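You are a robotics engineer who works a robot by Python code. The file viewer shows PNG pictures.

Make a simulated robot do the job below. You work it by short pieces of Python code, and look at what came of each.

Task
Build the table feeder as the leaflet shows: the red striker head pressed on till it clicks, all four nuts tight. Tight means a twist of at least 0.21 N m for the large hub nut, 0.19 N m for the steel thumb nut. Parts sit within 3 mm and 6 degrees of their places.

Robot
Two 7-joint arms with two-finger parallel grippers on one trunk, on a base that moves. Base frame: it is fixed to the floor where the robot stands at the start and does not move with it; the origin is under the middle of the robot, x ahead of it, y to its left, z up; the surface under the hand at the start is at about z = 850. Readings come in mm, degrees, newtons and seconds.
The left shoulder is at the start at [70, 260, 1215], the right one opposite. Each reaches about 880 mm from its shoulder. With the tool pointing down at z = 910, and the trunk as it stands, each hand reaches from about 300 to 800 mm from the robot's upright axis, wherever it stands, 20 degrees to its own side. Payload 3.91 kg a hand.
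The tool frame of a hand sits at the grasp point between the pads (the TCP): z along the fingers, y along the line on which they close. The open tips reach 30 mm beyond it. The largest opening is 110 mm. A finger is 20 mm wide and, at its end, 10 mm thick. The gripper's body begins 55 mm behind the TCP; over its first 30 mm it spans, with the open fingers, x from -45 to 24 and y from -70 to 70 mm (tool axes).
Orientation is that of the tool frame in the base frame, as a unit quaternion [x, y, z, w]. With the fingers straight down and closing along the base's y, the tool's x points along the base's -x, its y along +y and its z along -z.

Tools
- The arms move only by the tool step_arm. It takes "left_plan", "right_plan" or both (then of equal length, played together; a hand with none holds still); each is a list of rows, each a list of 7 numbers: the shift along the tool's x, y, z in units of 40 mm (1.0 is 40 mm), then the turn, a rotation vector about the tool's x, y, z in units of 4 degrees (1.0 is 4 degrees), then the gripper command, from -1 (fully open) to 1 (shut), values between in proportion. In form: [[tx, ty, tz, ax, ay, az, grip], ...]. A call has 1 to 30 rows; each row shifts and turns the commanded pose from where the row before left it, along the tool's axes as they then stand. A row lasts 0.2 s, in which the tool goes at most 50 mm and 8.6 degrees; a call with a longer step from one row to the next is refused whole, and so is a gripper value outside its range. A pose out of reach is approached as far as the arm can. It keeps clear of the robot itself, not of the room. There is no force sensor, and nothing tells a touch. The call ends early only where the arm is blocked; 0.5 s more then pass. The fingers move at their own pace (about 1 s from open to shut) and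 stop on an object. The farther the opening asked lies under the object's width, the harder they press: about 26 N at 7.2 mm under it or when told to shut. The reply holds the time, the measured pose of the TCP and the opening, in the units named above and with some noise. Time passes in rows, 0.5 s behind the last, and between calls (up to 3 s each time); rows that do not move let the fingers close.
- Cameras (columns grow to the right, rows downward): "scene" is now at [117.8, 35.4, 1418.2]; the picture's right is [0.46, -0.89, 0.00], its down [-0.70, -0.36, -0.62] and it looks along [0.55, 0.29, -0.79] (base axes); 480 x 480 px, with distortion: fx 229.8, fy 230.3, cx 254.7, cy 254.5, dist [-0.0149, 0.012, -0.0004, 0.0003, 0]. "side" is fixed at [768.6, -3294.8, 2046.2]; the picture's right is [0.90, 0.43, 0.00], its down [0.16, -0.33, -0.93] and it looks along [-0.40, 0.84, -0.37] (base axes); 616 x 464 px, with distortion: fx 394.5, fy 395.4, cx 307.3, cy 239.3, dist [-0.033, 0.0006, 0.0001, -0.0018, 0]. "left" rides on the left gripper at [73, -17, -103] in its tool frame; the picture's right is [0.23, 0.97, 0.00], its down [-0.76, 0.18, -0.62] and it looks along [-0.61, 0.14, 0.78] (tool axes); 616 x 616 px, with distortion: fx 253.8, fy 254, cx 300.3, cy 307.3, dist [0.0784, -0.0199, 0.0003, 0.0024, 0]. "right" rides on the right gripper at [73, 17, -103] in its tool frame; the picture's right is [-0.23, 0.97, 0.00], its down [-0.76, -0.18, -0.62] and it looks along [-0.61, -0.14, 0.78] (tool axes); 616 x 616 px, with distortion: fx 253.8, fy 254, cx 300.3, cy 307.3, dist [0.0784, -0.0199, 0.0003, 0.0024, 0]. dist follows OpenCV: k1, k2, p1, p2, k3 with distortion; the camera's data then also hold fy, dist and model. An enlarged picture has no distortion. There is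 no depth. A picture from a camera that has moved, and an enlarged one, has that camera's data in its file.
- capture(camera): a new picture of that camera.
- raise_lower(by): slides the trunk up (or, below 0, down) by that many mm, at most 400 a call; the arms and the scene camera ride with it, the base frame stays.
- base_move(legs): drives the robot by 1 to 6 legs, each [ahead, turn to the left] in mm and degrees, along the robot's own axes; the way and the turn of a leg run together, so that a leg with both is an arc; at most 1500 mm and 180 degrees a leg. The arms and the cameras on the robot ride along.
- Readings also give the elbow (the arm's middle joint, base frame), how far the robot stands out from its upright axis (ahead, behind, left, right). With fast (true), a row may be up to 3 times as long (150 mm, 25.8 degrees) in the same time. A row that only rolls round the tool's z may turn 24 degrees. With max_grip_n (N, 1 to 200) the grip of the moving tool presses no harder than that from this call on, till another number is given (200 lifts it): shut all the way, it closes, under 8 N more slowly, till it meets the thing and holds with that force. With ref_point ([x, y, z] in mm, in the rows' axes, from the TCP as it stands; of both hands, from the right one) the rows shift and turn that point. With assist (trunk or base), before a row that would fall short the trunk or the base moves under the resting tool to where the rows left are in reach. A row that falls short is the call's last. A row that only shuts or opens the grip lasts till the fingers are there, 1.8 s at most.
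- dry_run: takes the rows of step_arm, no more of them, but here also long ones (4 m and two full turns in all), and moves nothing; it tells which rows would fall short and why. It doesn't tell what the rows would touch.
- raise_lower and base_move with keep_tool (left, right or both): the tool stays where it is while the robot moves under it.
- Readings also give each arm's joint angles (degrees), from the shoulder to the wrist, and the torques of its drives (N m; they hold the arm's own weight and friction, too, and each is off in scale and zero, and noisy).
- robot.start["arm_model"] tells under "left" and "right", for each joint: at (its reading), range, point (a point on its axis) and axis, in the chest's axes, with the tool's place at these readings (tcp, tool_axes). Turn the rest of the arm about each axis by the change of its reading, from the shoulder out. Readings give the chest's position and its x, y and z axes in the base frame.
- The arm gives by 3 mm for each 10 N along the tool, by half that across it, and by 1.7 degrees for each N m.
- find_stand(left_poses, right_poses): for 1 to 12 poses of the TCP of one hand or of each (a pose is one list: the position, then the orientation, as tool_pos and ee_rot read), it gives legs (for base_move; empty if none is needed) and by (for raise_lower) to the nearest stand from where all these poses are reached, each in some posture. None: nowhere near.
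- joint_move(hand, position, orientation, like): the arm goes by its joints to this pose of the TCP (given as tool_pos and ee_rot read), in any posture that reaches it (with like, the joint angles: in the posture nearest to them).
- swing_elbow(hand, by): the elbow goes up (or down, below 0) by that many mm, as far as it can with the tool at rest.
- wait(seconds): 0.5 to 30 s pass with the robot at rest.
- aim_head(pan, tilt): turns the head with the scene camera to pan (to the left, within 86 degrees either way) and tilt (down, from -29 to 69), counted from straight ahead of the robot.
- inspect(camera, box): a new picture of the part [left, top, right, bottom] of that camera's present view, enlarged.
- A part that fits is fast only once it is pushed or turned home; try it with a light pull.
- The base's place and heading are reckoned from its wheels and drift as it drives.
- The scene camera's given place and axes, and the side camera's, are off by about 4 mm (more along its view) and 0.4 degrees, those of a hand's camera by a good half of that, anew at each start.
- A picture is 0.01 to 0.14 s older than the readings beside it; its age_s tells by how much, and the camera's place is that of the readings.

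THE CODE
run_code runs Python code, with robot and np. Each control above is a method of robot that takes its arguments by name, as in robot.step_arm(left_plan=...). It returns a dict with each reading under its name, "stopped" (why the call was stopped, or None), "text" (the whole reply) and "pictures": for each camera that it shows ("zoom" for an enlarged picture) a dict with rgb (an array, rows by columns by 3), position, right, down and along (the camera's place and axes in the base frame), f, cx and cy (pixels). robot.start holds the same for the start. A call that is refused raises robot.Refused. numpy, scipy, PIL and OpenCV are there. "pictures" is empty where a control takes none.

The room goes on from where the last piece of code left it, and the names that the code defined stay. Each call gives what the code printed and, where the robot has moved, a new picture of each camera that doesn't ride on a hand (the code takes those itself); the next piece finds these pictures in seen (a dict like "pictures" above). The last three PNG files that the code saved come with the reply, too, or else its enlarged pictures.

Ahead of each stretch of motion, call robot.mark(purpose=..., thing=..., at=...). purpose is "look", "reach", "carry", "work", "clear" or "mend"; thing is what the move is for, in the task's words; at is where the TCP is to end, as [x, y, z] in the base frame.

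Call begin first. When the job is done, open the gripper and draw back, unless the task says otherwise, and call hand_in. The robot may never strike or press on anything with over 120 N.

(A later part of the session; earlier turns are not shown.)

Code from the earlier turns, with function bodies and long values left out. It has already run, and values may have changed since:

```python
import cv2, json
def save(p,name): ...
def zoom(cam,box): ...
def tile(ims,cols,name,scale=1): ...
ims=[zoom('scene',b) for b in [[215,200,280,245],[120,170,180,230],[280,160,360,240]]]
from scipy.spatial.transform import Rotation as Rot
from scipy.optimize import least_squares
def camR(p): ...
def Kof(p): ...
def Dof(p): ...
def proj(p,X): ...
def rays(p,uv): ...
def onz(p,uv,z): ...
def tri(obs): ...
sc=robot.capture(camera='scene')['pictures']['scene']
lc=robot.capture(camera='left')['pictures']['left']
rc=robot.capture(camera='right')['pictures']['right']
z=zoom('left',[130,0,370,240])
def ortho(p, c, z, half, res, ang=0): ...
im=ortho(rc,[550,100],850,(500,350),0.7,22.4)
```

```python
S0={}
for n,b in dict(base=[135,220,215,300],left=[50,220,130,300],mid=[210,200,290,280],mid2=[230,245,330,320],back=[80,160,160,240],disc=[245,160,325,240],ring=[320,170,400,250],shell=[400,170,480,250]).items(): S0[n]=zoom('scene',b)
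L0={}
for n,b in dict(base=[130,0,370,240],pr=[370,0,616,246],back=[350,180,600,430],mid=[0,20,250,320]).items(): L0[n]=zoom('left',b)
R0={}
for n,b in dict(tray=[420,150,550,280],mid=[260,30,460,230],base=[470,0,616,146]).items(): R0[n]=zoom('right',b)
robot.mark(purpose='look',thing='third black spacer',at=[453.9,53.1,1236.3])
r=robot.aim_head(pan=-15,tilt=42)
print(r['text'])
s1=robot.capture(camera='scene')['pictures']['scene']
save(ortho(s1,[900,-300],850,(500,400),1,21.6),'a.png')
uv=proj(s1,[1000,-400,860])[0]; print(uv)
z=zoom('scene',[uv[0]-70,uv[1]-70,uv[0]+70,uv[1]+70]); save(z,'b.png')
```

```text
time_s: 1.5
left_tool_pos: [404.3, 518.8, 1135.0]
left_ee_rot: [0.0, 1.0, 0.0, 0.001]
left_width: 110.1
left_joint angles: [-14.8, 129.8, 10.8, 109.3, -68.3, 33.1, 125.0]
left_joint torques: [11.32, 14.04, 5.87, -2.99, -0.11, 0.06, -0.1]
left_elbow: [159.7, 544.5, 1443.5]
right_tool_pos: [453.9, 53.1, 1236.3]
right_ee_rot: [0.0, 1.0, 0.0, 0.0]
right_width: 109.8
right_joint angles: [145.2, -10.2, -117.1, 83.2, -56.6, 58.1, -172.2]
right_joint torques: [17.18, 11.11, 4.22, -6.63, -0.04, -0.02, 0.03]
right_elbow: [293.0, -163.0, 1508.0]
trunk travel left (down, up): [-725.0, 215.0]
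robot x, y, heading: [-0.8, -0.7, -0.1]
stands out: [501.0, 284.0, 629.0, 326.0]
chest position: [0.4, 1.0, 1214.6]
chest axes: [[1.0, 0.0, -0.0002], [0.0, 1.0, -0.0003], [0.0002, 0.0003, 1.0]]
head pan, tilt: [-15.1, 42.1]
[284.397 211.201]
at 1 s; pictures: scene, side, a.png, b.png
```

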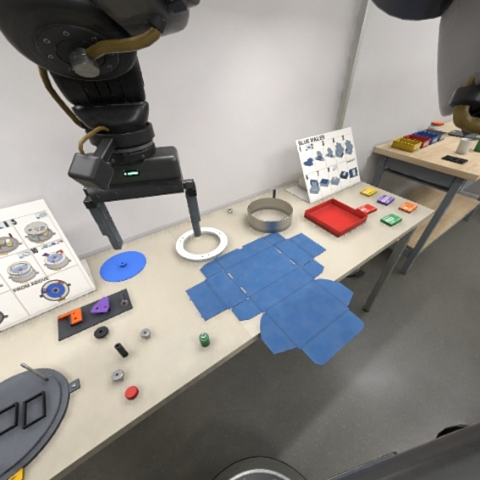

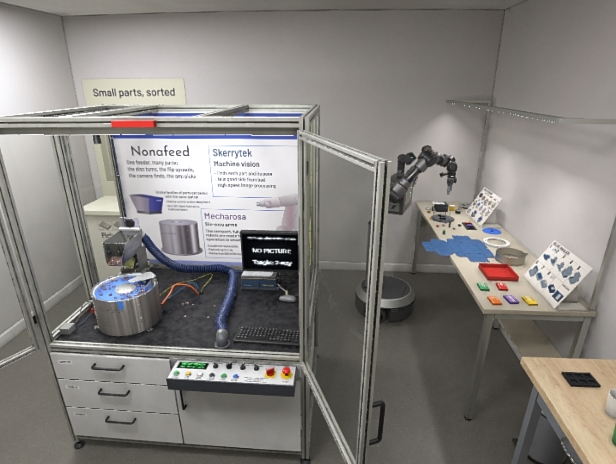

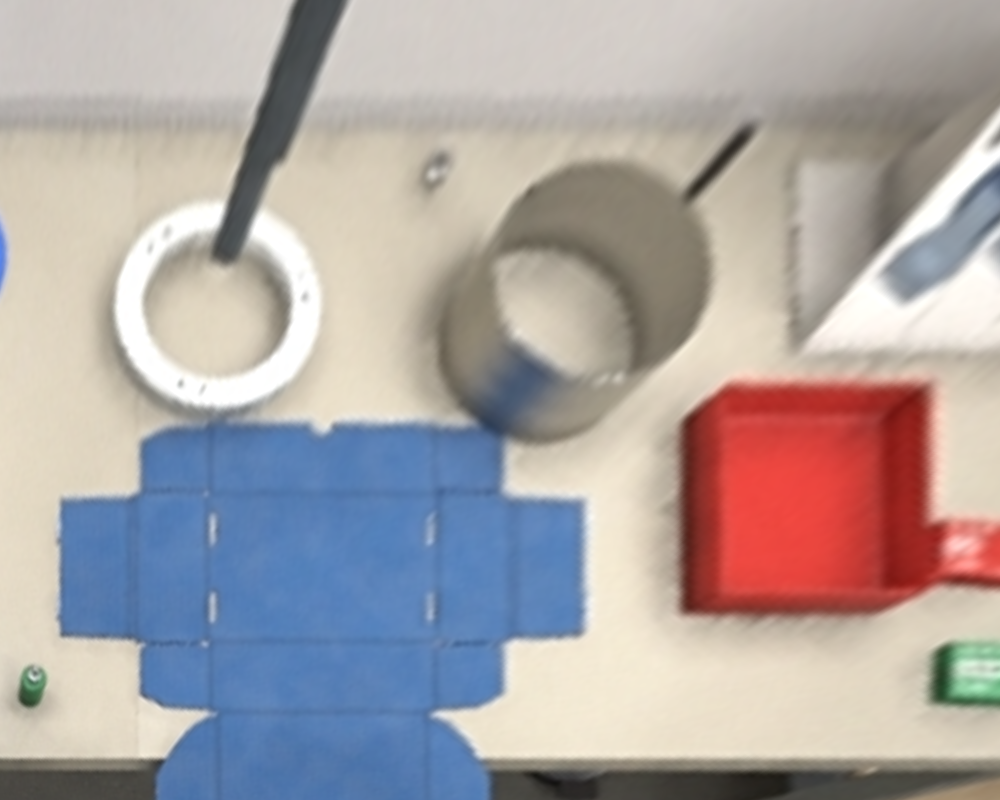

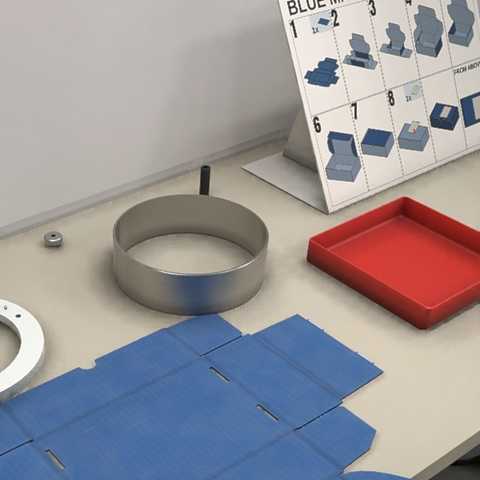

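```python
S1={}
for n,P in dict(shell=[1000,-330,870],ring=[878,-10,860],tray=[660,270,860],mid=[470,200,860]).items():
    uv=proj(s1,P)[0]; S1[n]=zoom('scene',[uv[0]-40,uv[1]-40,uv[0]+40,uv[1]+40])
ims=[zoom('side',b) for b in [[330,130,480,243],[330,230,480,343],[400,260,616,423],[400,60,616,223]]]
tile(ims,2,'a.png')
tile(list(S1.values()),2,'b.png')
sd=robot.capture(camera='side')['pictures']['side']
print({k:v for k,v in sd.items() if k!='rgb'})
```

```text
{'position': array([  768.6, -3294.8,  2046.2]), 'right': array([0.902, 0.432, 0.   ]), 'down': array([ 0.158, -0.33 , -0.931]), 'along': array([-0.402,  0.839, -0.366]), 'f': 394.5, 'cx': 307.3, 'cy': 239.3, 'fy': 395.4, 'dist': array([-0.033,  0.001,  0.   , -0.002,  0.   ]), 'model': 'radial', 'age_s': 0.083}
at 1 s; pictures: a.png, b.png
```

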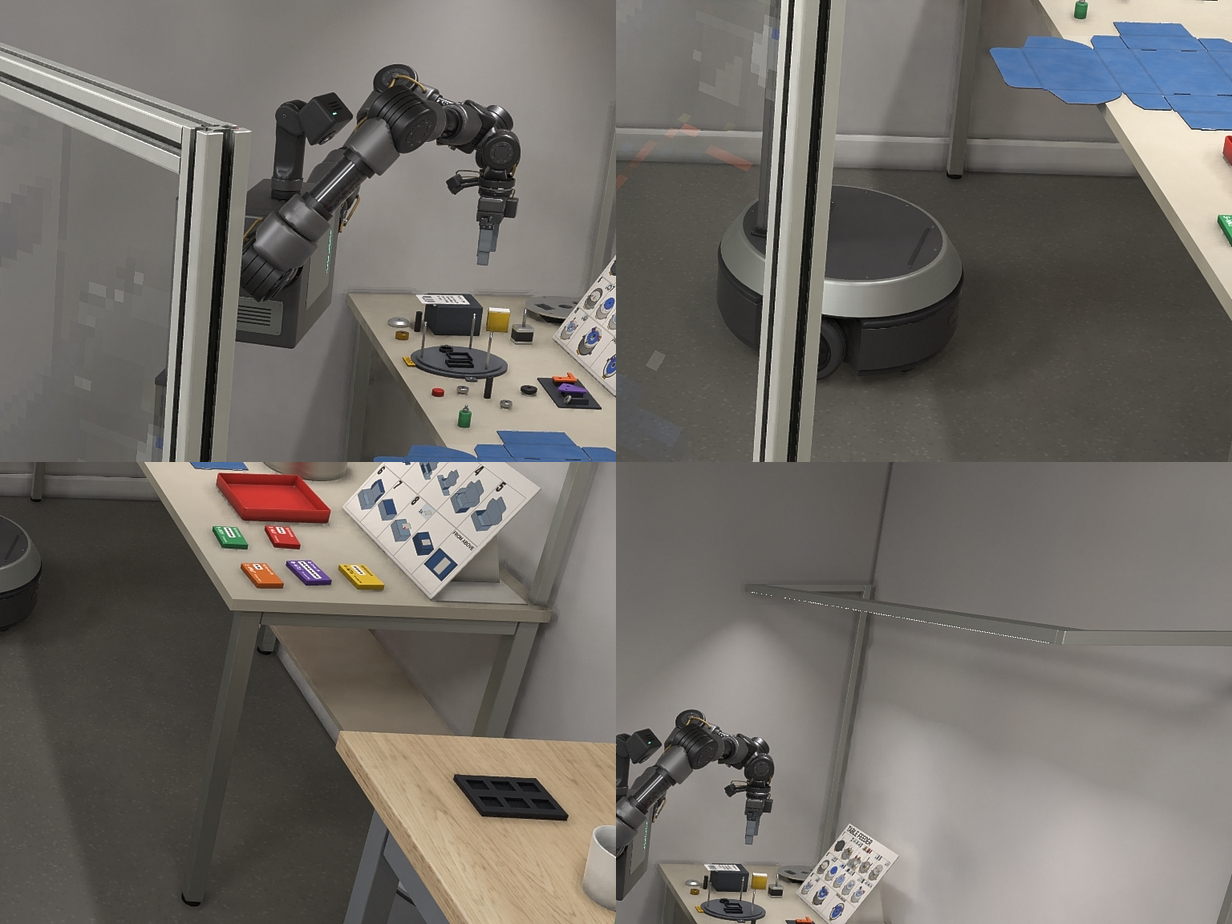

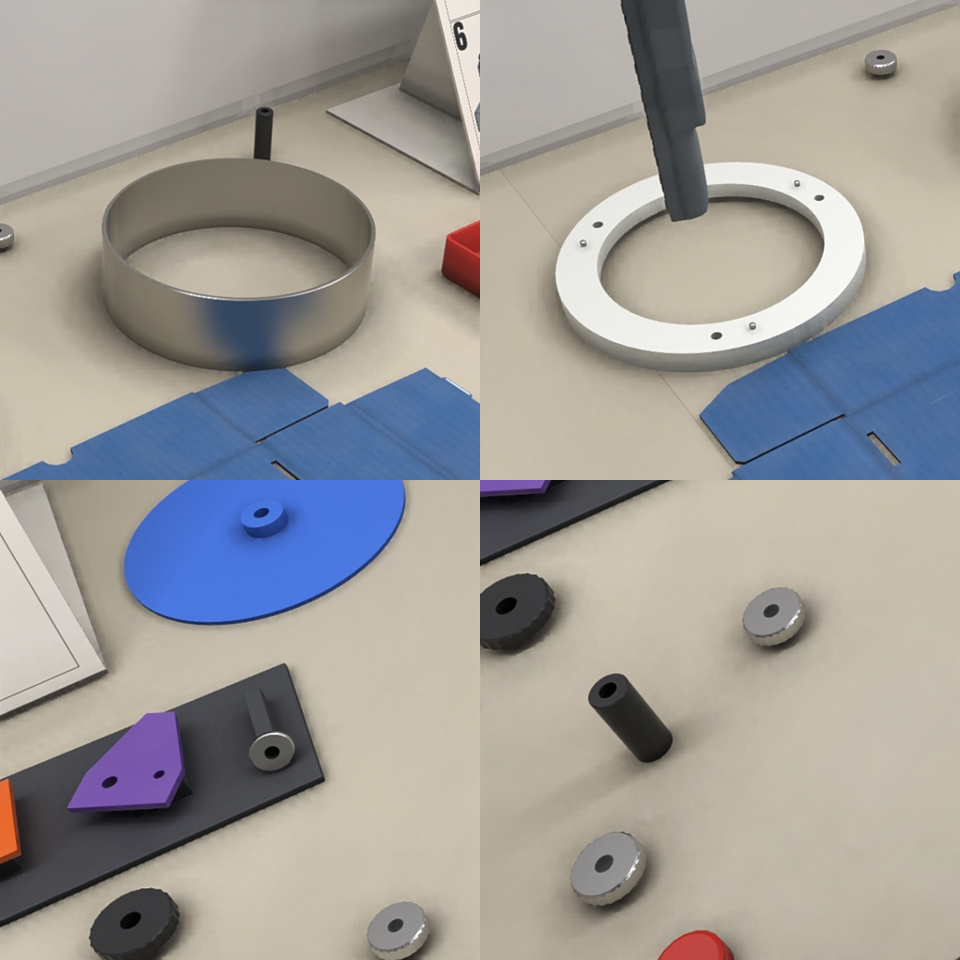

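```python
TH=21.6
def RT(deg): 
    a=np.radians(deg); return np.array([[np.cos(a),-np.sin(a),0],[np.sin(a),np.cos(a),0],[0,0,1]])
def toT(X): return np.array(X,float)@RT(TH)
def fromT(X): return np.array(X,float)@RT(TH).T
FULL={}
def look(cam,P,halfmm=None,px=None):
    p=robot.capture(camera=cam)['pictures'][cam]; FULL[cam]=p
    uv=proj(p,P)[0]; W=p['rgb'].shape[1]; H=p['rgb'].shape[0]
    if px is None:
        c=(np.array(P)-p['position'])@camR(p).T
        px=max(halfmm*p['f']/c[2],W/12)
    px=min(px,W/2-1,H/2-1)
    x=np.clip(uv[0],px,W-px); y=np.clip(uv[1],px,H-px)
    return zoom(cam,[float(x-px),float(y-px),float(x+px),float(y+px)])
def grid(p,step=50,scale=1):
    im=(p['rgb'] if isinstance(p,dict) else p).copy()
    if scale!=1: im=cv2.resize(im,None,fx=scale,fy=scale,interpolation=cv2.INTER_CUBIC)
    h,w=im.shape[:2]
    for x in range(0,int(w/scale),step):
        cv2.line(im,(int(x*scale),0),(int(x*scale),6),(255,0,0),1); cv2.putText(im,str(x),(int(x*scale)+2,16),0,0.35,(255,0,0),1)
    for y in range(0,int(h/scale),step):
        cv2.line(im,(0,int(y*scale)),(6,int(y*scale)),(255,0,0),1); cv2.putText(im,str(y),(8,int(y*scale)+4),0,0.35,(255,0,0),1)
    return im
Lz=[zoom('left',b) for b in [[165,0,268,103],[160,130,263,233],[255,110,358,213],[170,85,273,188]]]
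tile([grid(z) for z in Lz],2,'a.png')
S0b=S0['base']; save(grid(S0b,50,2),'b.png')
save(grid(R0['base'],50,1.5),'c.png')
```

```text
at 1 s; pictures: a.png, b.png, c.png
```

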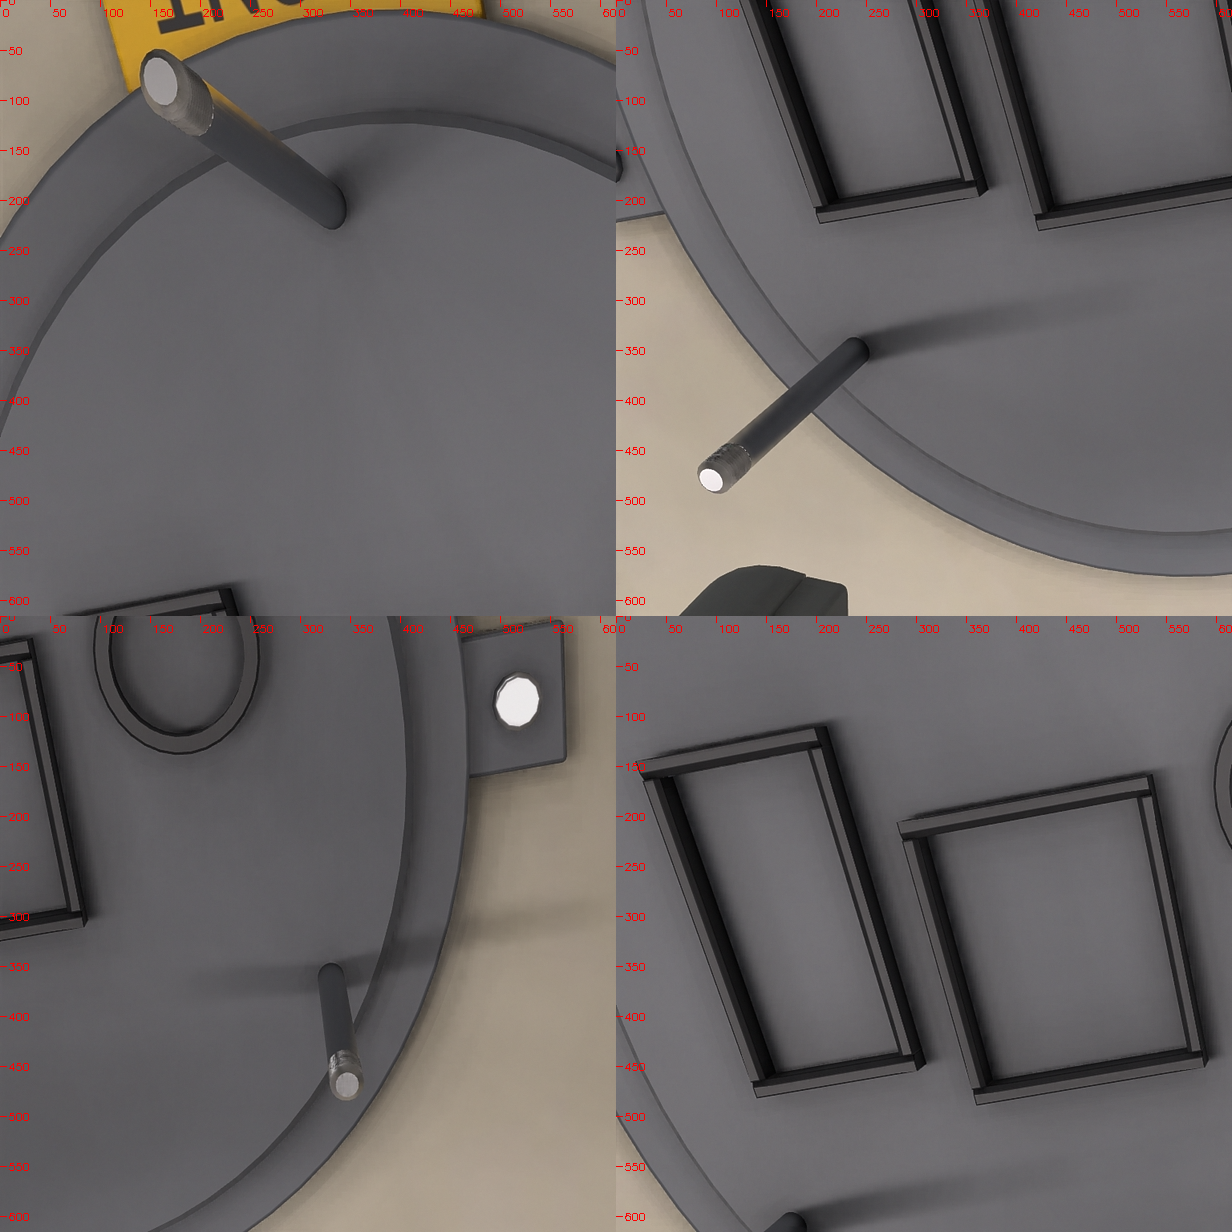

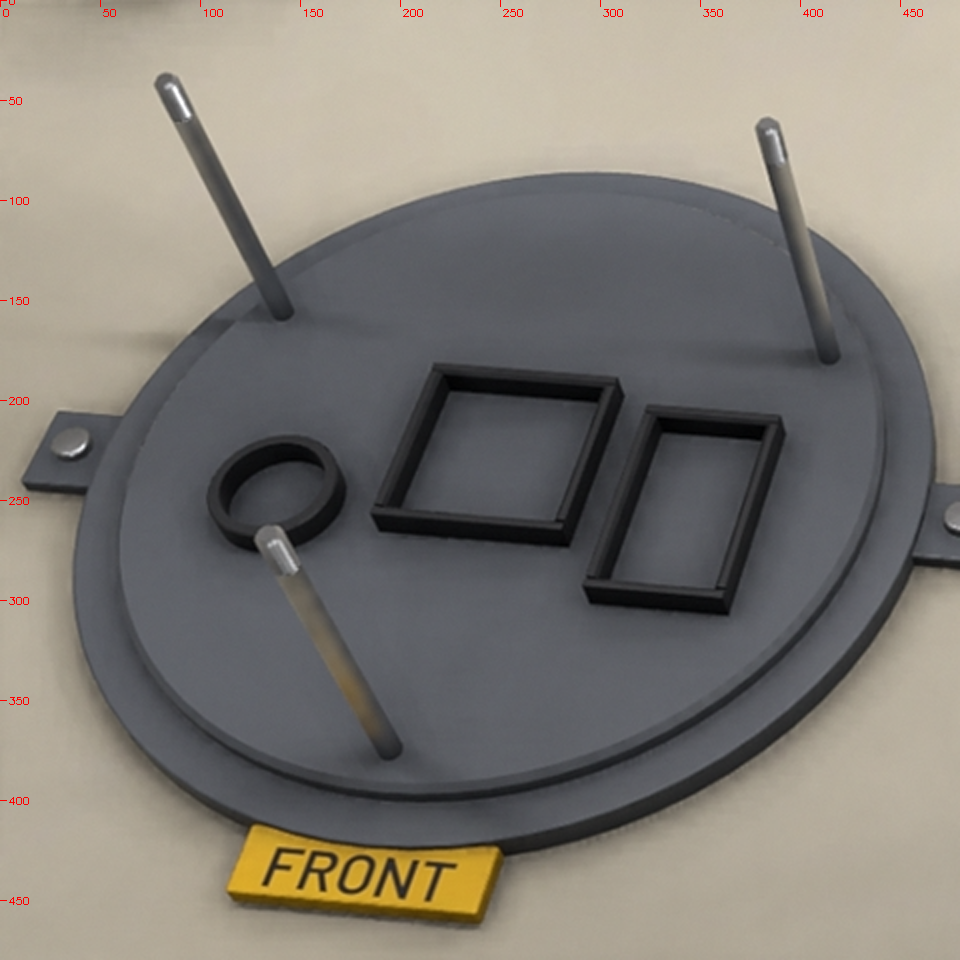

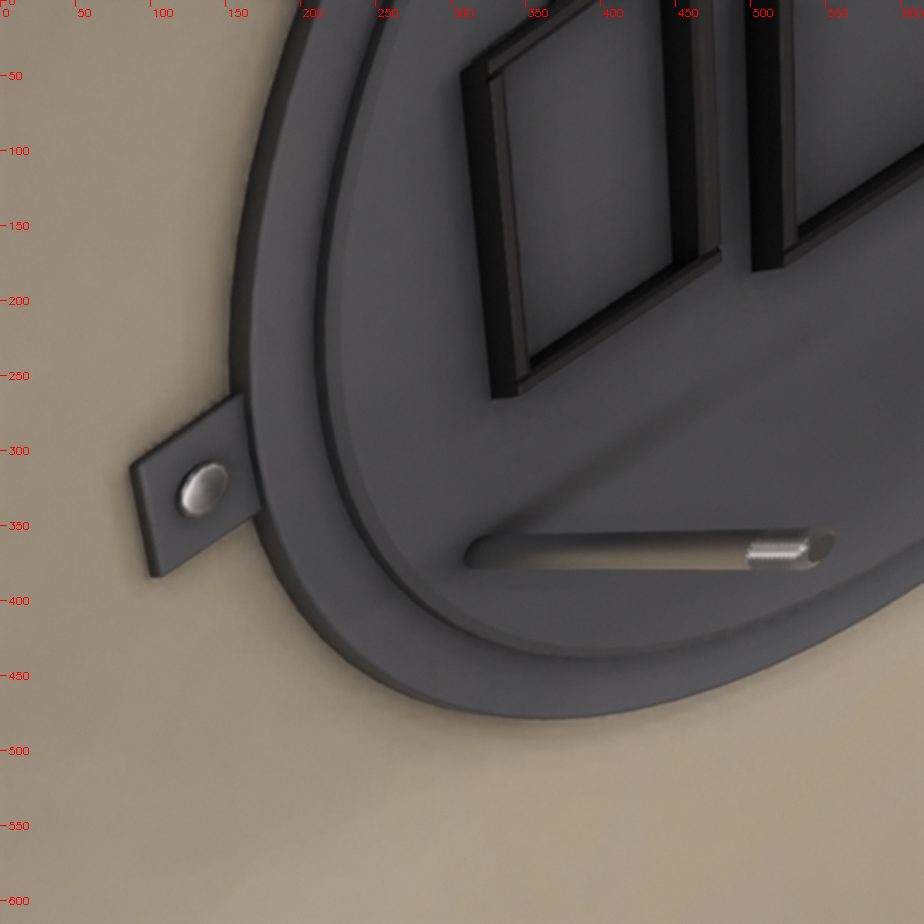

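```python
Rb=R0['base']
pts={
'Ftip':[(Lz[0],[160,81]),(S0b,[269/2,532/2])],
'Fbot':[(Lz[0],[329,208]),(S0b,[389/2,749/2])],
'Rtip':[(Lz[1],[710.5-616,479.5]),(S0b,[767.5/2,123/2]),(Rb,[821/1.5,546/1.5])],
'Rbot':[(Lz[1],[855-616,351]),(S0b,[829/2,356/2]),(Rb,[481/1.5,553/1.5])],
'Ltip':[(Lz[2],[346.5,1084.5-616]),(S0b,[166/2,79/2])],
'Lbot':[(Lz[2],[331,976-616]),(S0b,[283/2,312/2])],
'Lscrew':[(Lz[2],[517.5,702-616]),(S0b,[70/2,440/2])],
'rectFR':[(Lz[3],[636-616,762-616]),(S0b,[726/2,598/2]),(Rb,[488/1.5,62/1.5])],
'rectBR':[(Lz[3],[757-616,1097-616]),(S0b,[781/2,417/2]),(Rb,[518/1.5,395/1.5])],
'rectBL':[(Lz[3],[918-616,1071-616]),(S0b,[648/2,406/2]),(Rb,[721/1.5,260/1.5])],
'rectFL':[(Lz[3],[818-616,727-616]),(S0b,[584/2,586/2])],
'sqFR':[(Lz[3],[897-616,822-616]),(S0b,[567/2,529/2])],
'sqBR':[(Lz[3],[976-616,1104-616]),(S0b,[620/2,379/2]),(Rb,[784/1.5,266/1.5])],
'sqBL':[(Lz[3],[1204-616,1066-616]),(S0b,[435/2,364/2])],
'sqFL':[(Lz[3],[1147-616,775-616]),(S0b,[372/2,513/2])],
}
T={}
for k,o in pts.items():
    X,e=tri(o); T[k]=X; print(k,X,toT(X),np.round(e,2))
C=(T['Ftip']+T['Rtip']+T['Ltip'])/3; print(C,toT(C),[np.linalg.norm(T[k]-C) for k in ['Ftip','Rtip','Ltip']],[np.degrees(np.arctan2(*(T[k]-C)[1::-1])) for k in ['Ftip','Rtip','Ltip']])
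for k in T: print(k,toT(T[k]-C))
```

```text
Ftip [305.221 410.617 947.227] [434.945 269.423 947.227] [0.52 0.52]
Fbot [305.383 411.246 859.371] [435.328 269.947 859.371] [0.03 0.03]
Rtip [453.401 389.418 949.972] [564.916 195.164 949.972] [1.47 2.9  2.3 ]
Rbot [453.472 389.916 863.02 ] [565.165 195.6   863.02 ] [1.22 3.34 3.01]
Ltip [400.848 531.084 942.562] [568.204 346.227 942.562] [0.34 0.34]
Lbot [400.097 530.595 855.617] [567.326 346.049 855.617] [0.21 0.21]
Lscrew [343.261 555.769 849.027] [523.748 390.378 849.027] [0.4 0.4]
rectFR [374.063 363.578 870.09 ] [481.636 200.344 870.09 ] [0.35 3.1  3.27]
rectBR [426.723 384.721 869.827] [538.382 200.617 869.827] [1.   3.15 2.97]
rectBL [414.178 417.529 869.111] [538.796 235.739 869.111] [0.94 3.05 2.89]
rectFL [361.232 395.596 865.849] [481.494 234.838 865.849] [0.04 0.04]
sqFR [373.013 410.489 865.453] [497.93  244.348 865.453] [0.14 0.14]
sqBR [417.923 429.73  869.073] [546.769 245.706 869.073] [0.74 3.17 3.07]
sqBL [400.871 475.575 864.051] [547.791 294.608 864.051] [0.59 0.59]
sqFL [354.628 457.089 865.114] [497.99  294.443 865.114] [0.18 0.18]
[386.49  443.706 946.587] [522.689 270.271 946.587] [np.float64(87.7498145985476), np.float64(86.23099974868099), np.float64(88.64088493548836)] [np.float64(-157.84597186838673), np.float64(-39.05405018429529), np.float64(80.66837499286957)]
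Ftip [-87.743  -0.848   0.64 ]
Fbot [-87.361  -0.324 -87.216]
Rtip [ 42.228 -75.108   3.385]
Rbot [ 42.477 -74.671 -83.567]
Ltip [45.516 75.956 -4.025]
Lbot [ 44.637  75.777 -90.97 ]
Lscrew [  1.06  120.106 -97.56 ]
rectFR [-41.052 -69.927 -76.497]
rectBR [ 15.693 -69.654 -76.76 ]
rectBL [ 16.107 -34.532 -77.475]
rectFL [-41.195 -35.433 -80.738]
sqFR [-24.759 -25.923 -81.134]
sqBR [ 24.08  -24.566 -77.514]
sqBL [ 25.103  24.337 -82.536]
sqFL [-24.698  24.172 -81.473]
at 1 s; pictures: none, as the robot has not moved
```

```python
Ly=zoom('left',[405,190,508,293]); Lm=zoom('left',[340,215,443,318]); Ld=zoom('left',[450,260,580,390]); Ls=zoom('left',[440,0,543,103])
tile([grid(z) for z in [Ly,Lm,Ld,Ls]],2,'a.png')
save(grid(S0['back'],50,2),'b.png')
Sd=zoom('side',[415,180,517,257])
save(grid(Sd,50,2.2),'c.png')
```

```text
at 1 s; pictures: a.png, b.png, c.png
```

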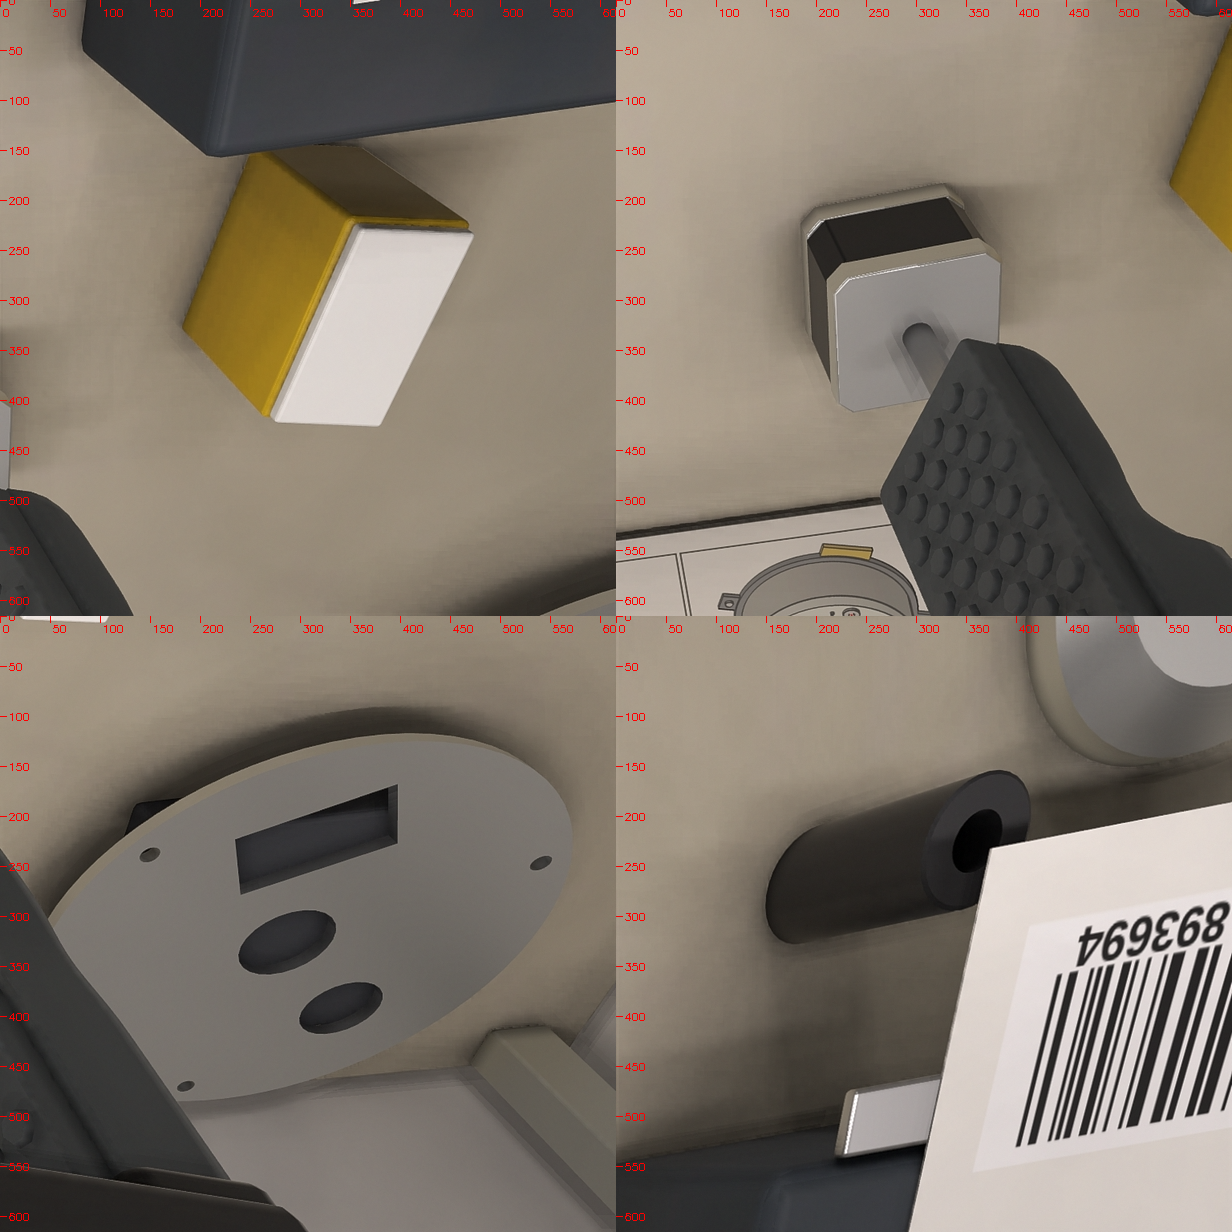

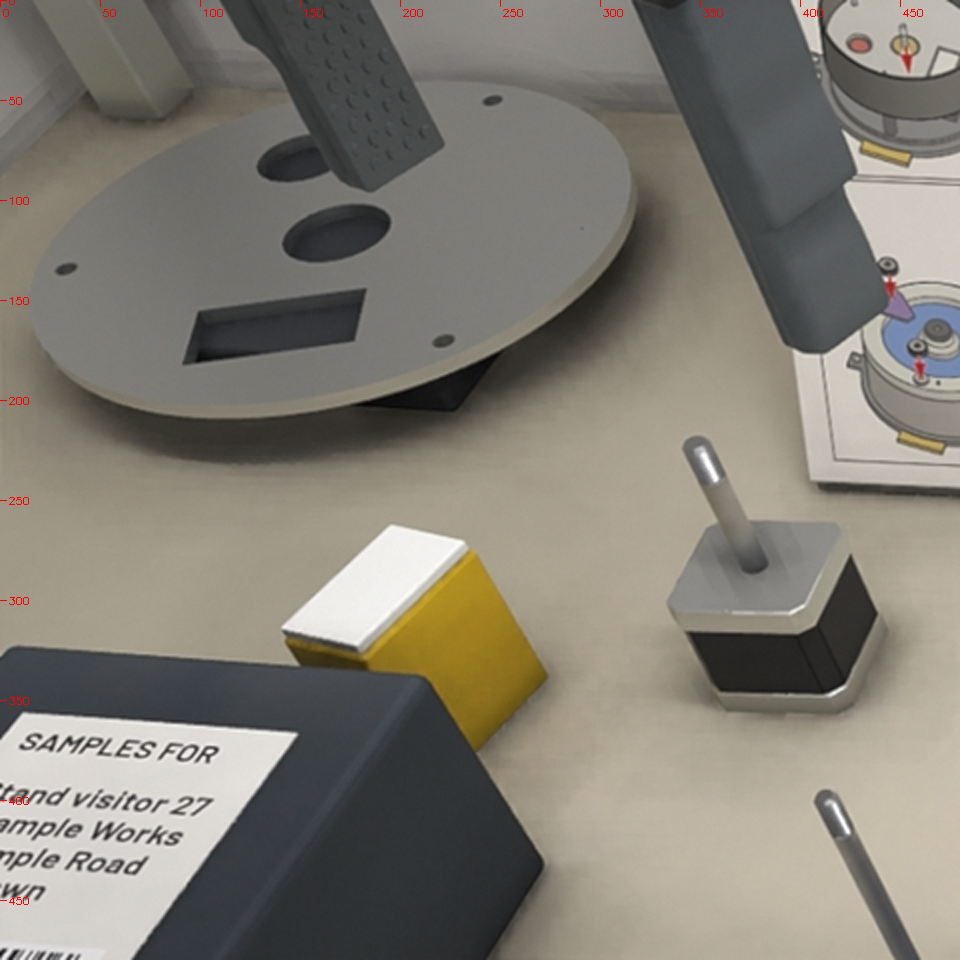

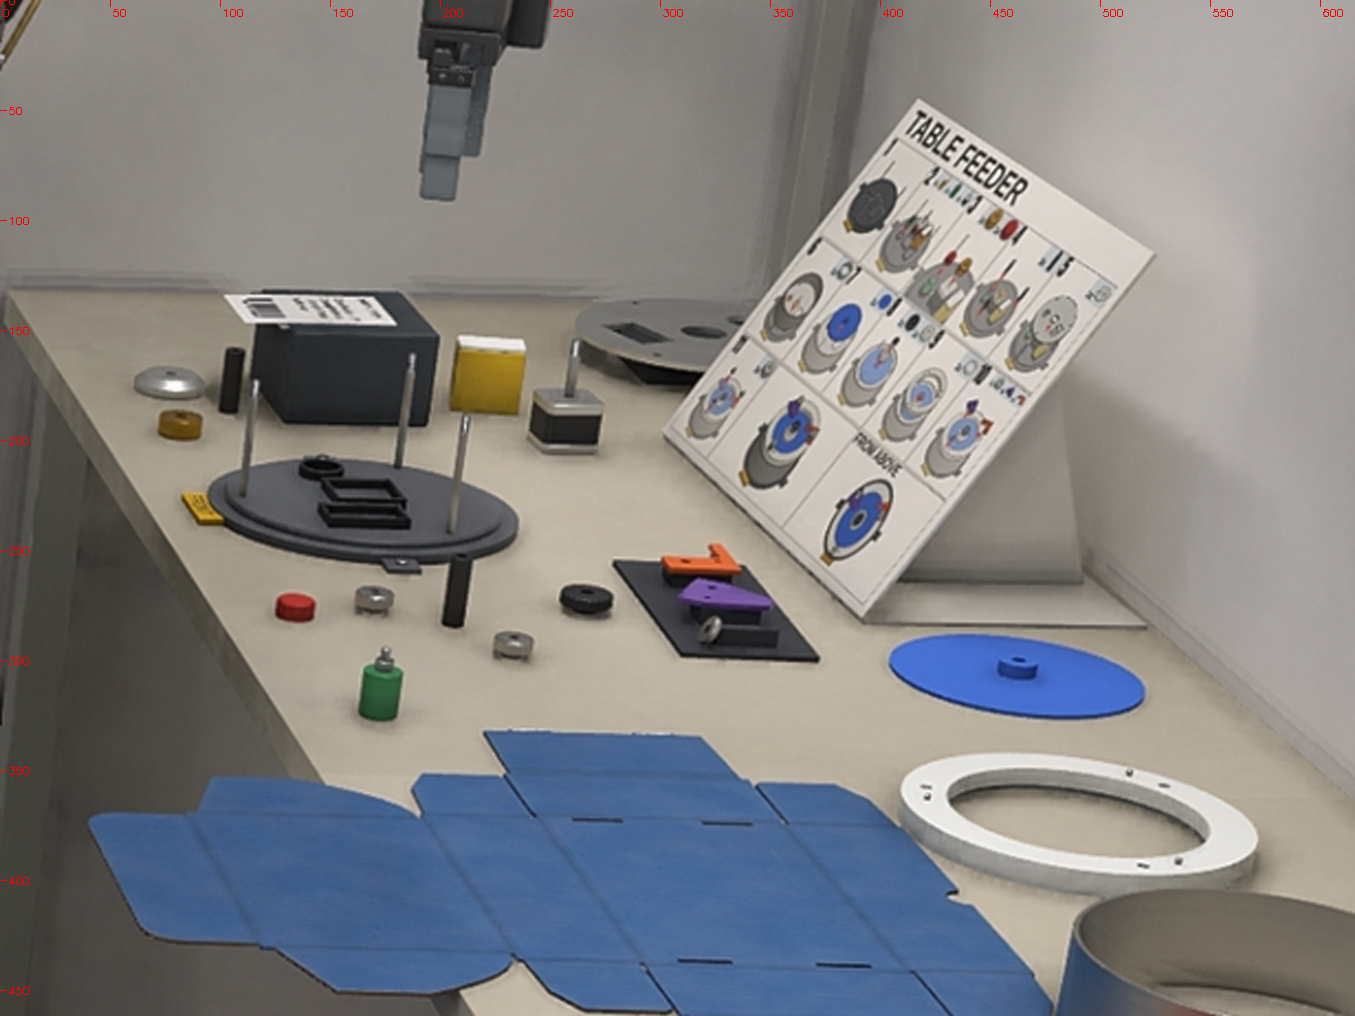

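```python
tile([grid(S0['left'],50,1.5),grid(S0['mid'],50,1.5),grid(S0['mid2'],50,1.5),grid(S0['disc'],50,1.5)],2,'a.png')
tile([grid(L0['mid'],50,1),grid(L0['pr'],50,1),grid(R0['mid'],50,1),grid(R0['tray'],50,1)],2,'b.png')
```

```text
at 1 s; pictures: a.png, b.png
```

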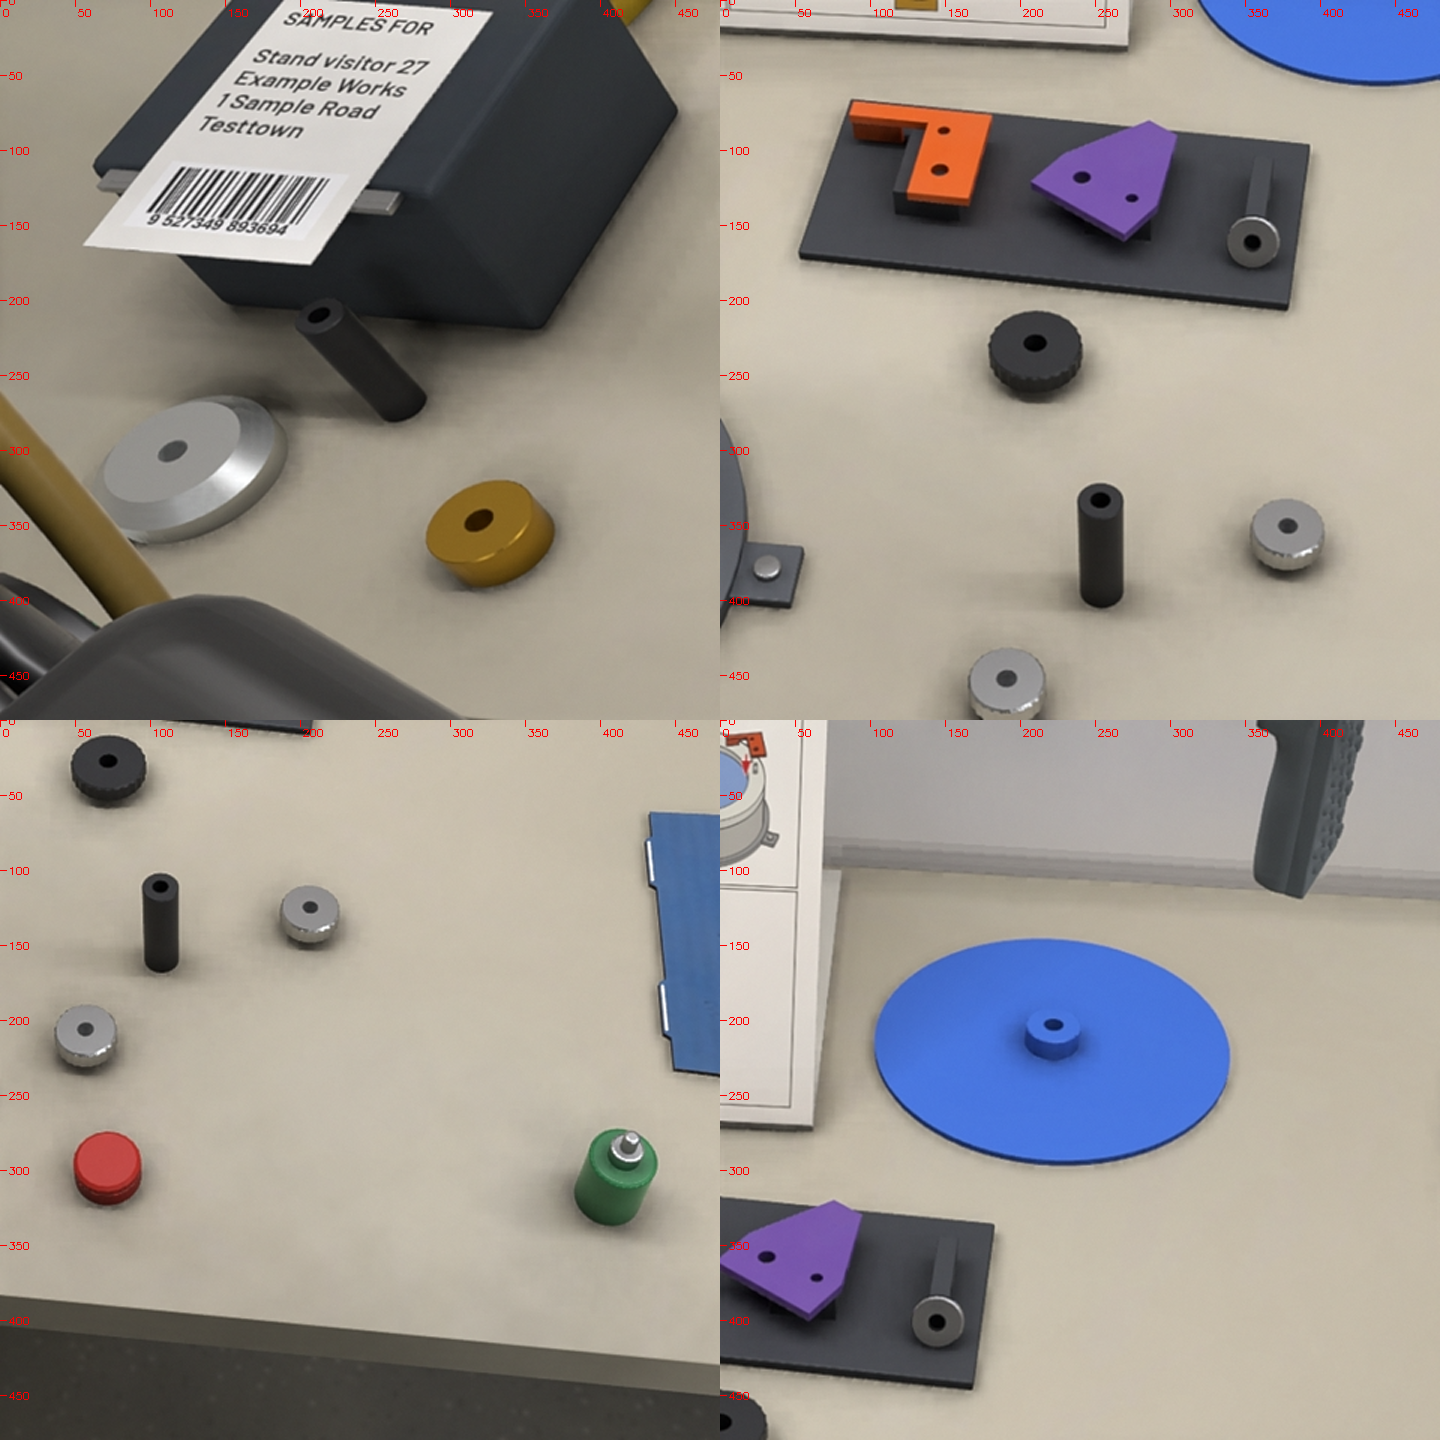

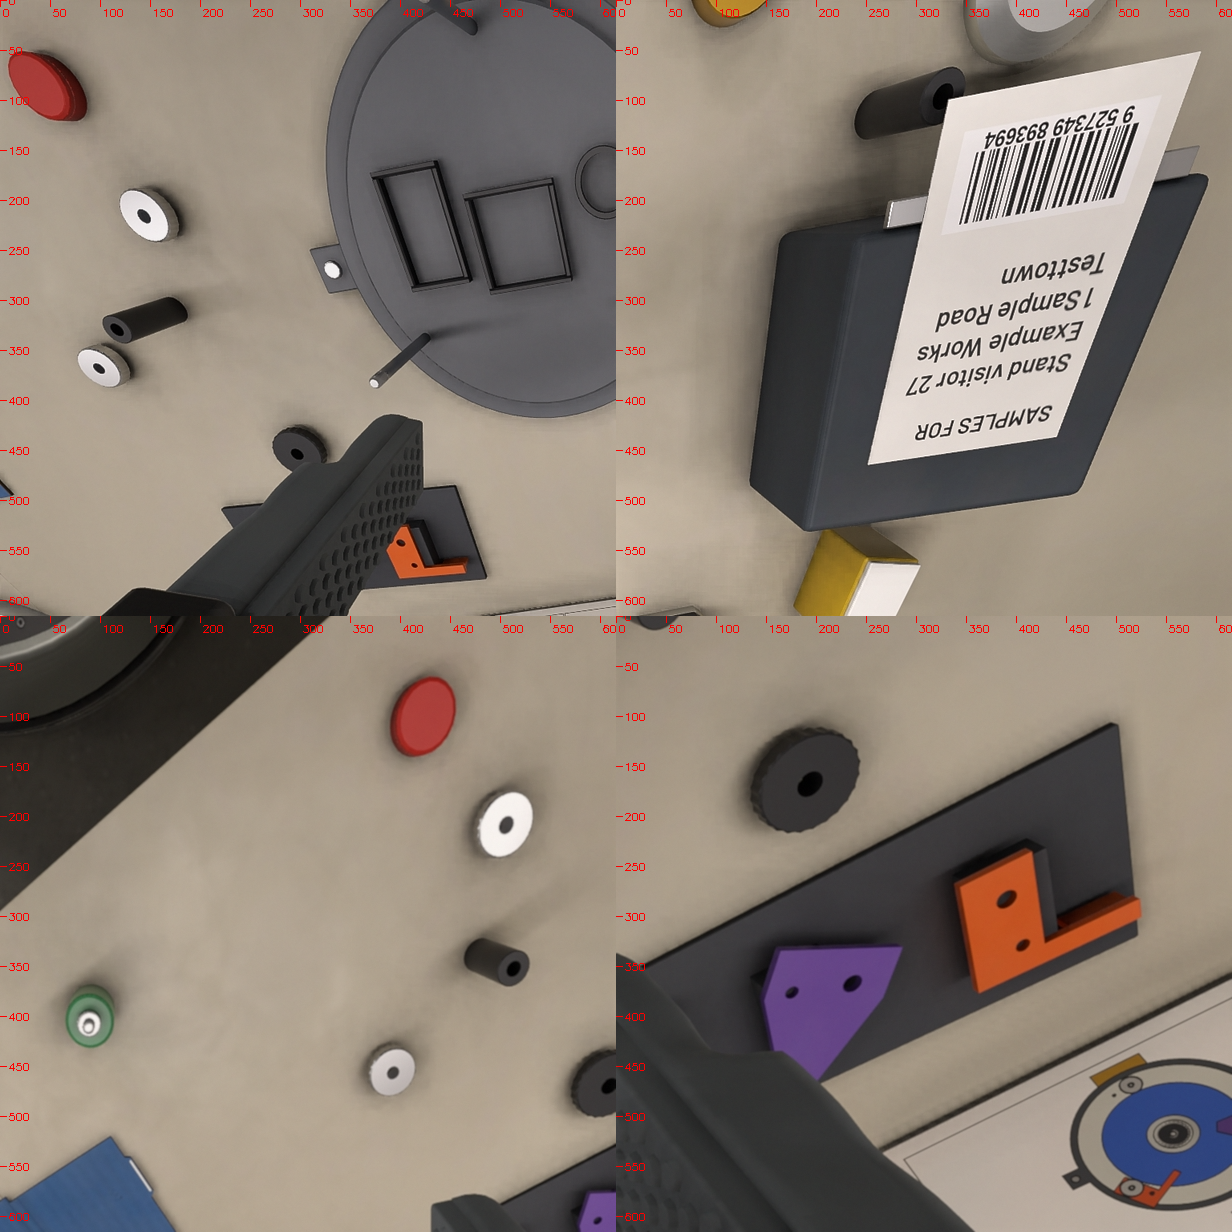

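```python
for p in list(S0.values())+[sc]: p['cam']='scene'
for p in list(S1.values())+[s1]: p['cam']='scene'
for p in list(L0.values())+Lz+[Ly,Lm,Ld,Ls,lc]: p['cam']='left'
for p in list(R0.values())+[rc]: p['cam']='right'
Sd['cam']='side'
def zoom(cam,box):
    p=robot.inspect(camera=cam,box=[float(b) for b in box])['pictures']['zoom']; p['cam']=cam; return p
def cap(cam):
    p=robot.capture(camera=cam)['pictures'][cam]; p['cam']=cam; return p
CAL={k:np.zeros(6) for k in ['scene','left','right','side']}
def cor(p,cal=None):
    d=(cal or CAL)[p['cam']]; R=camR(p)
    R2=Rot.from_rotvec(np.radians(d[:3])).as_matrix()@R
    q=dict(p); q['right'],q['down'],q['along']=R2; q['position']=np.array(p['position'])+R.T@d[3:]
    return q
OBS=[]
for k,o in pts.items():
    for p,uv in o: OBS.append((p,k,np.array(uv,float)))
def add(p,d,s=1,off=(0,0)):
    for k,uv in d.items(): OBS.append((p,k,(np.array(uv,float)-off+0.5)/s-0.5))
add(S0['back'],dict(yFR=[358,649],yFL=[283,631],yBL=[392,525],yBR=[467,541],yBRb=[548,677],dA=[444,341],dB=[66,269],dC=[492,100],dcen=[336,233],drFL=[183,365],drFR=[355,340],drBR=[367,288],drBL=[198,311],mshaftb=[755,564],mtip=[696,441],labBR=[298,733],labBL=[21,713]),2)
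add(Ly,dict(yFR=[357,225],yFL=[473,233],yBL=[380,425],yBR=[273,420],yBRb=[182,328]))
add(Ld,dict(dA=[150,855],dB=[541,863],dC=[186,1086],dcen=[287,942],drFL=[398,784],drFR=[235,839],drBR=[240,894],drBL=[398,843]),1,(0,616))
add(Lm,dict(mshaftb=[918,337]),1,(616,0))
add(Ls,dict(sp1=[977,841],labFR=[991,848]),1,(616,616))
add(L0['pr'],dict(labFL=[1201,51],labBR=[868,464],labBL=[1057,437]),1,(616,0))
add(S0['left'],dict(sp1=[318,315],labFR=[312,264],labFL=[83,244],gold=[479,520],cone=[173,451]),1.5)
add(S0['mid'],dict(hub=[1035,343],sp2=[1100,500],nut2=[1288,526],nut1=[1006,678],oH=[940,170],oh=[944,131],pH=[1082,177],ph=[1132,198],wash=[1252,242],Rscrew=[767,566],trayFL=[800,255],trayFR=[1288,304],trayBR=[1310,145]),1.5,(720,0))
add(S0['mid2'],dict(red=[107,1156],sol=[632,1138]),1.5,(0,720))
add(S0['disc'],dict(disc=[1054,1025]),1.5,(720,720))
add(L0['mid'],dict(red=[41,85],nut1=[144,216],sp2=[117,329],nut2=[99,368],hub=[297,454],Rscrew=[332,270],oH=[401,543],oh=[414.5,565.5],trayFL=[456,486],trayFR=[222,508]))
add(R0['mid'],dict(red=[425,717],nut1=[506,825],sp2=[514,969],nut2=[393,1073],sol=[88,1027]),1,(0,616))
add(R0['tray'],dict(hub=[810,784],oH=[1007,899],oh=[1023,945],pH=[852,984],ph=[792,992],trayFL=[1118,727]),1,(616,616))
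add(Sd,dict(Ftip=[255,381],Ltip=[413,354],Rtip=[466,415],mtip=[575,341],gold=[181,416],cone=[171,374],sp1=[235,350],sp2=[461,558],red=[295,600],nut1=[375,594],nut2=[513,639],hub=[587,593],sol=[386,648],disc=[1018,660],dA=[657,356],dB=[641,303],yFR=[457,343],yBR=[526,345],wash=[711,630],trayFR=[682,654],trayBR=[819,657],trayFL=[613,561],labFR=[248,322],labFL=[225,295]),2.2)
def bundle(OBS,X0=None,extra=None,verbose=True):
    names=sorted({k for _,k,_ in OBS if sum(1 for o in OBS if o[1]==k)>1})
    ob=[o for o in OBS if o[1] in names]
    X=np.array([tri([(cor(p),uv) for p,k,uv in ob if k==n])[0] for n in names])
    cams=list(CAL); x0=np.r_[np.concatenate([CAL[c] for c in cams]),X.ravel()]
    sig={'scene':[.25,.25,.25,2.5,2.5,4],'side':[.25,.25,.25,2.5,2.5,4],'left':[.15,.15,.15,1.5,1.5,2],'right':[.15,.15,.15,1.5,1.5,2]}
    groups={}
    for p,k,uv in ob: groups.setdefault(id(p),[p,[],[]]); groups[id(p)][1].append(names.index(k)); groups[id(p)][2].append(uv)
    def f(x,det=False):
        cal={c:x[6*i:6*i+6] for i,c in enumerate(cams)}; X=x[6*len(cams):].reshape(-1,3); r=[];D=[]
        for p,ii,uv in groups.values():
            e=proj(cor(p,cal),X[ii])-np.array(uv); r.append(e.ravel()/0.8); D+=[(p['cam'],names[i],ee) for i,ee in zip(ii,e)]
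        for c in cams: r.append(cal[c]/sig[c])
        if extra: r.append(extra(dict(zip(names,X))))
        return D if det else np.concatenate(r)
    s=least_squares(f,x0,loss='soft_l1',f_scale=2)
    for i,c in enumerate(cams): CAL[c]=s.x[6*i:6*i+6]
    if verbose:
        print({c:np.round(CAL[c],2) for c in cams}); print([(c,n,np.round(e,1)) for c,n,e in f(s.x,True) if np.linalg.norm(e)>2])
    return dict(zip(names,s.x[6*len(cams):].reshape(-1,3)))
def ex(P):
    z=lambda *k:np.array([P[i][2] for i in k])
    r=[np.diff(z('Ftip','Rtip','Ltip'))/.1,np.diff(z('Fbot','Rbot','Lbot'))/.2,np.diff(z('sp1','sp2'))/.1,np.diff(z('nut1','nut2'))/.1,np.diff(z('dA','dB','dC','dcen'))/.2,np.diff(z('Lscrew','Rscrew'))/.1,np.diff(z('trayFL','trayFR','trayBR'))/.3]
    for s in 'FRL': r.append((P[s+'tip']-P[s+'bot'])[:2]/.3)
    return np.concatenate(r)
P=bundle(OBS,extra=ex)
for k in P: print(k,np.round(P[k],1),np.round(toT(P[k]),1))
```

```text
{'scene': array([-0.2 ,  0.04, -0.16, -2.53, -1.38, -0.68]), 'left': array([-0.03, -0.14, -0.11, -0.32, -1.43,  3.82]), 'right': array([-0.  ,  0.22, -0.03, -0.67,  1.  , -2.62]), 'side': array([ 0.17,  0.2 ,  0.  ,  0.7 , -0.21, -0.45])}
[('scene', 'red', array([-0. ,  2.8]))]
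Fbot [306.8 414.3 863.9] [437.8 272.3 863.9]
Ftip [306.4 414.  950.8] [437.3 272.2 950.8]
Lbot [399.  530.6 863.9] [566.3 346.5 863.9]
Lscrew [343.4 555.4 857.4] [523.7 390.  857.4]
Ltip [399.2 530.6 950.8] [566.5 346.3 950.8]
Rbot [453.8 392.  863.9] [566.2 197.4 863.9]
Rscrew [429.5 335.9 857.3] [523.  154.2 857.3]
Rtip [453.7 391.8 950.8] [566.  197.3 950.8]
cone [206.3 702.6 862.6] [450.4 577.3 862.6]
dA [547.4 873.6 875.4] [830.6 610.7 875.4]
dB [ 517.8 1020.4  875.4] [857.1 758.1 875.4]
dC [659.5 972.9 875.4] [971.4 661.8 875.4]
dcen [574.5 955.3 875.5] [885.8 676.8 875.5]
disc [828.6 285.6 862.2] [875.6 -39.5 862.2]
drBL [521.6 960.1 875.5] [838.4 700.6 875.5]
drBR [556.  918.5 876.6] [855.1 649.3 876.6]
drFL [498.5 939.3 875.7] [809.3 689.8 875.7]
drFR [532.9 897.9 877. ] [826.  638.7 877. ]
gold [233.3 589.  864.4] [433.7 461.7 864.4]
hub [555.4 301.5 863.2] [627.4  75.9 863.2]
labBL [341.2 768.5 924.6] [600.2 589.  924.6]
labBR [368.8 696.7 925.1] [599.4 512.  925.1]
labFL [235.3 725.4 925.1] [485.8 587.8 925.1]
labFR [263.  654.8 924.6] [485.6 512.  924.6]
mshaftb [500.  682.7 889.6] [716.2 450.7 889.6]
mtip [499.3 681.3 934.8] [715.  449.7 934.8]
nut1 [423.8 239.5 863.2] [482.2  66.7 863.2]
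nut2 [521.1 184.9 863.2] [552.6 -19.9 863.2]
oH [611.6 374.2 871.1] [706.4 122.8 871.1]
oh [631.8 384.1 871. ] [728.8 124.6 871. ]
pH [632.8 323.  871.6] [707.3  67.4 871.6]
ph [630.3 300.2 872.7] [696.5  47.1 872.7]
rectBL [414.5 419.6 870.7] [539.8 237.5 870.7]
rectBR [427.1 387.  870.8] [539.5 202.6 870.8]
rectFL [361.5 399.  870.3] [483.  238.  870.3]
rectFR [374.4 366.2 871. ] [482.9 202.7 871. ]
red [377.  203.9 860.7] [425.6  50.8 860.7]
sol [455.4  30.2 895.5] [ 434.5 -139.5  895.5]
sp1 [257.1 664.9 899.3] [483.8 523.5 899.3]
sp2 [477.  233.2 899.3] [529.3  41.2 899.3]
sqBL [400.2 477.2 870.9] [547.8 296.3 870.9]
sqBR [418.1 431.7 870.9] [547.6 247.4 870.9]
sqFL [354.7 459.4 871. ] [498.9 296.5 871. ]
sqFR [372.8 413.7 870.3] [498.9 247.4 870.3]
trayBR [709.1 260.1 852.7] [755.1 -19.2 852.7]
trayFL [563.8 410.4 852.5] [675.3 174.  852.5]
trayFR [624.5 231.2 852.7] [665.8 -14.9 852.7]
wash [638.8 253.5 863.3] [687.3   0.5 863.3]
yBL [454.6 774.9 902.4] [708.  553.1 902.4]
yBR [458.6 747.9 904. ] [701.7 526.5 904. ]
yBRb [460.2 749.2 849.7] [703.7 527.1 849.7]
yFL [408.2 766.7 901.3] [661.8 562.5 901.3]
yFR [411.8 738.8 903.5] [654.9 535.4 903.5]
at 1 s; pictures: none, as the robot has not moved
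```

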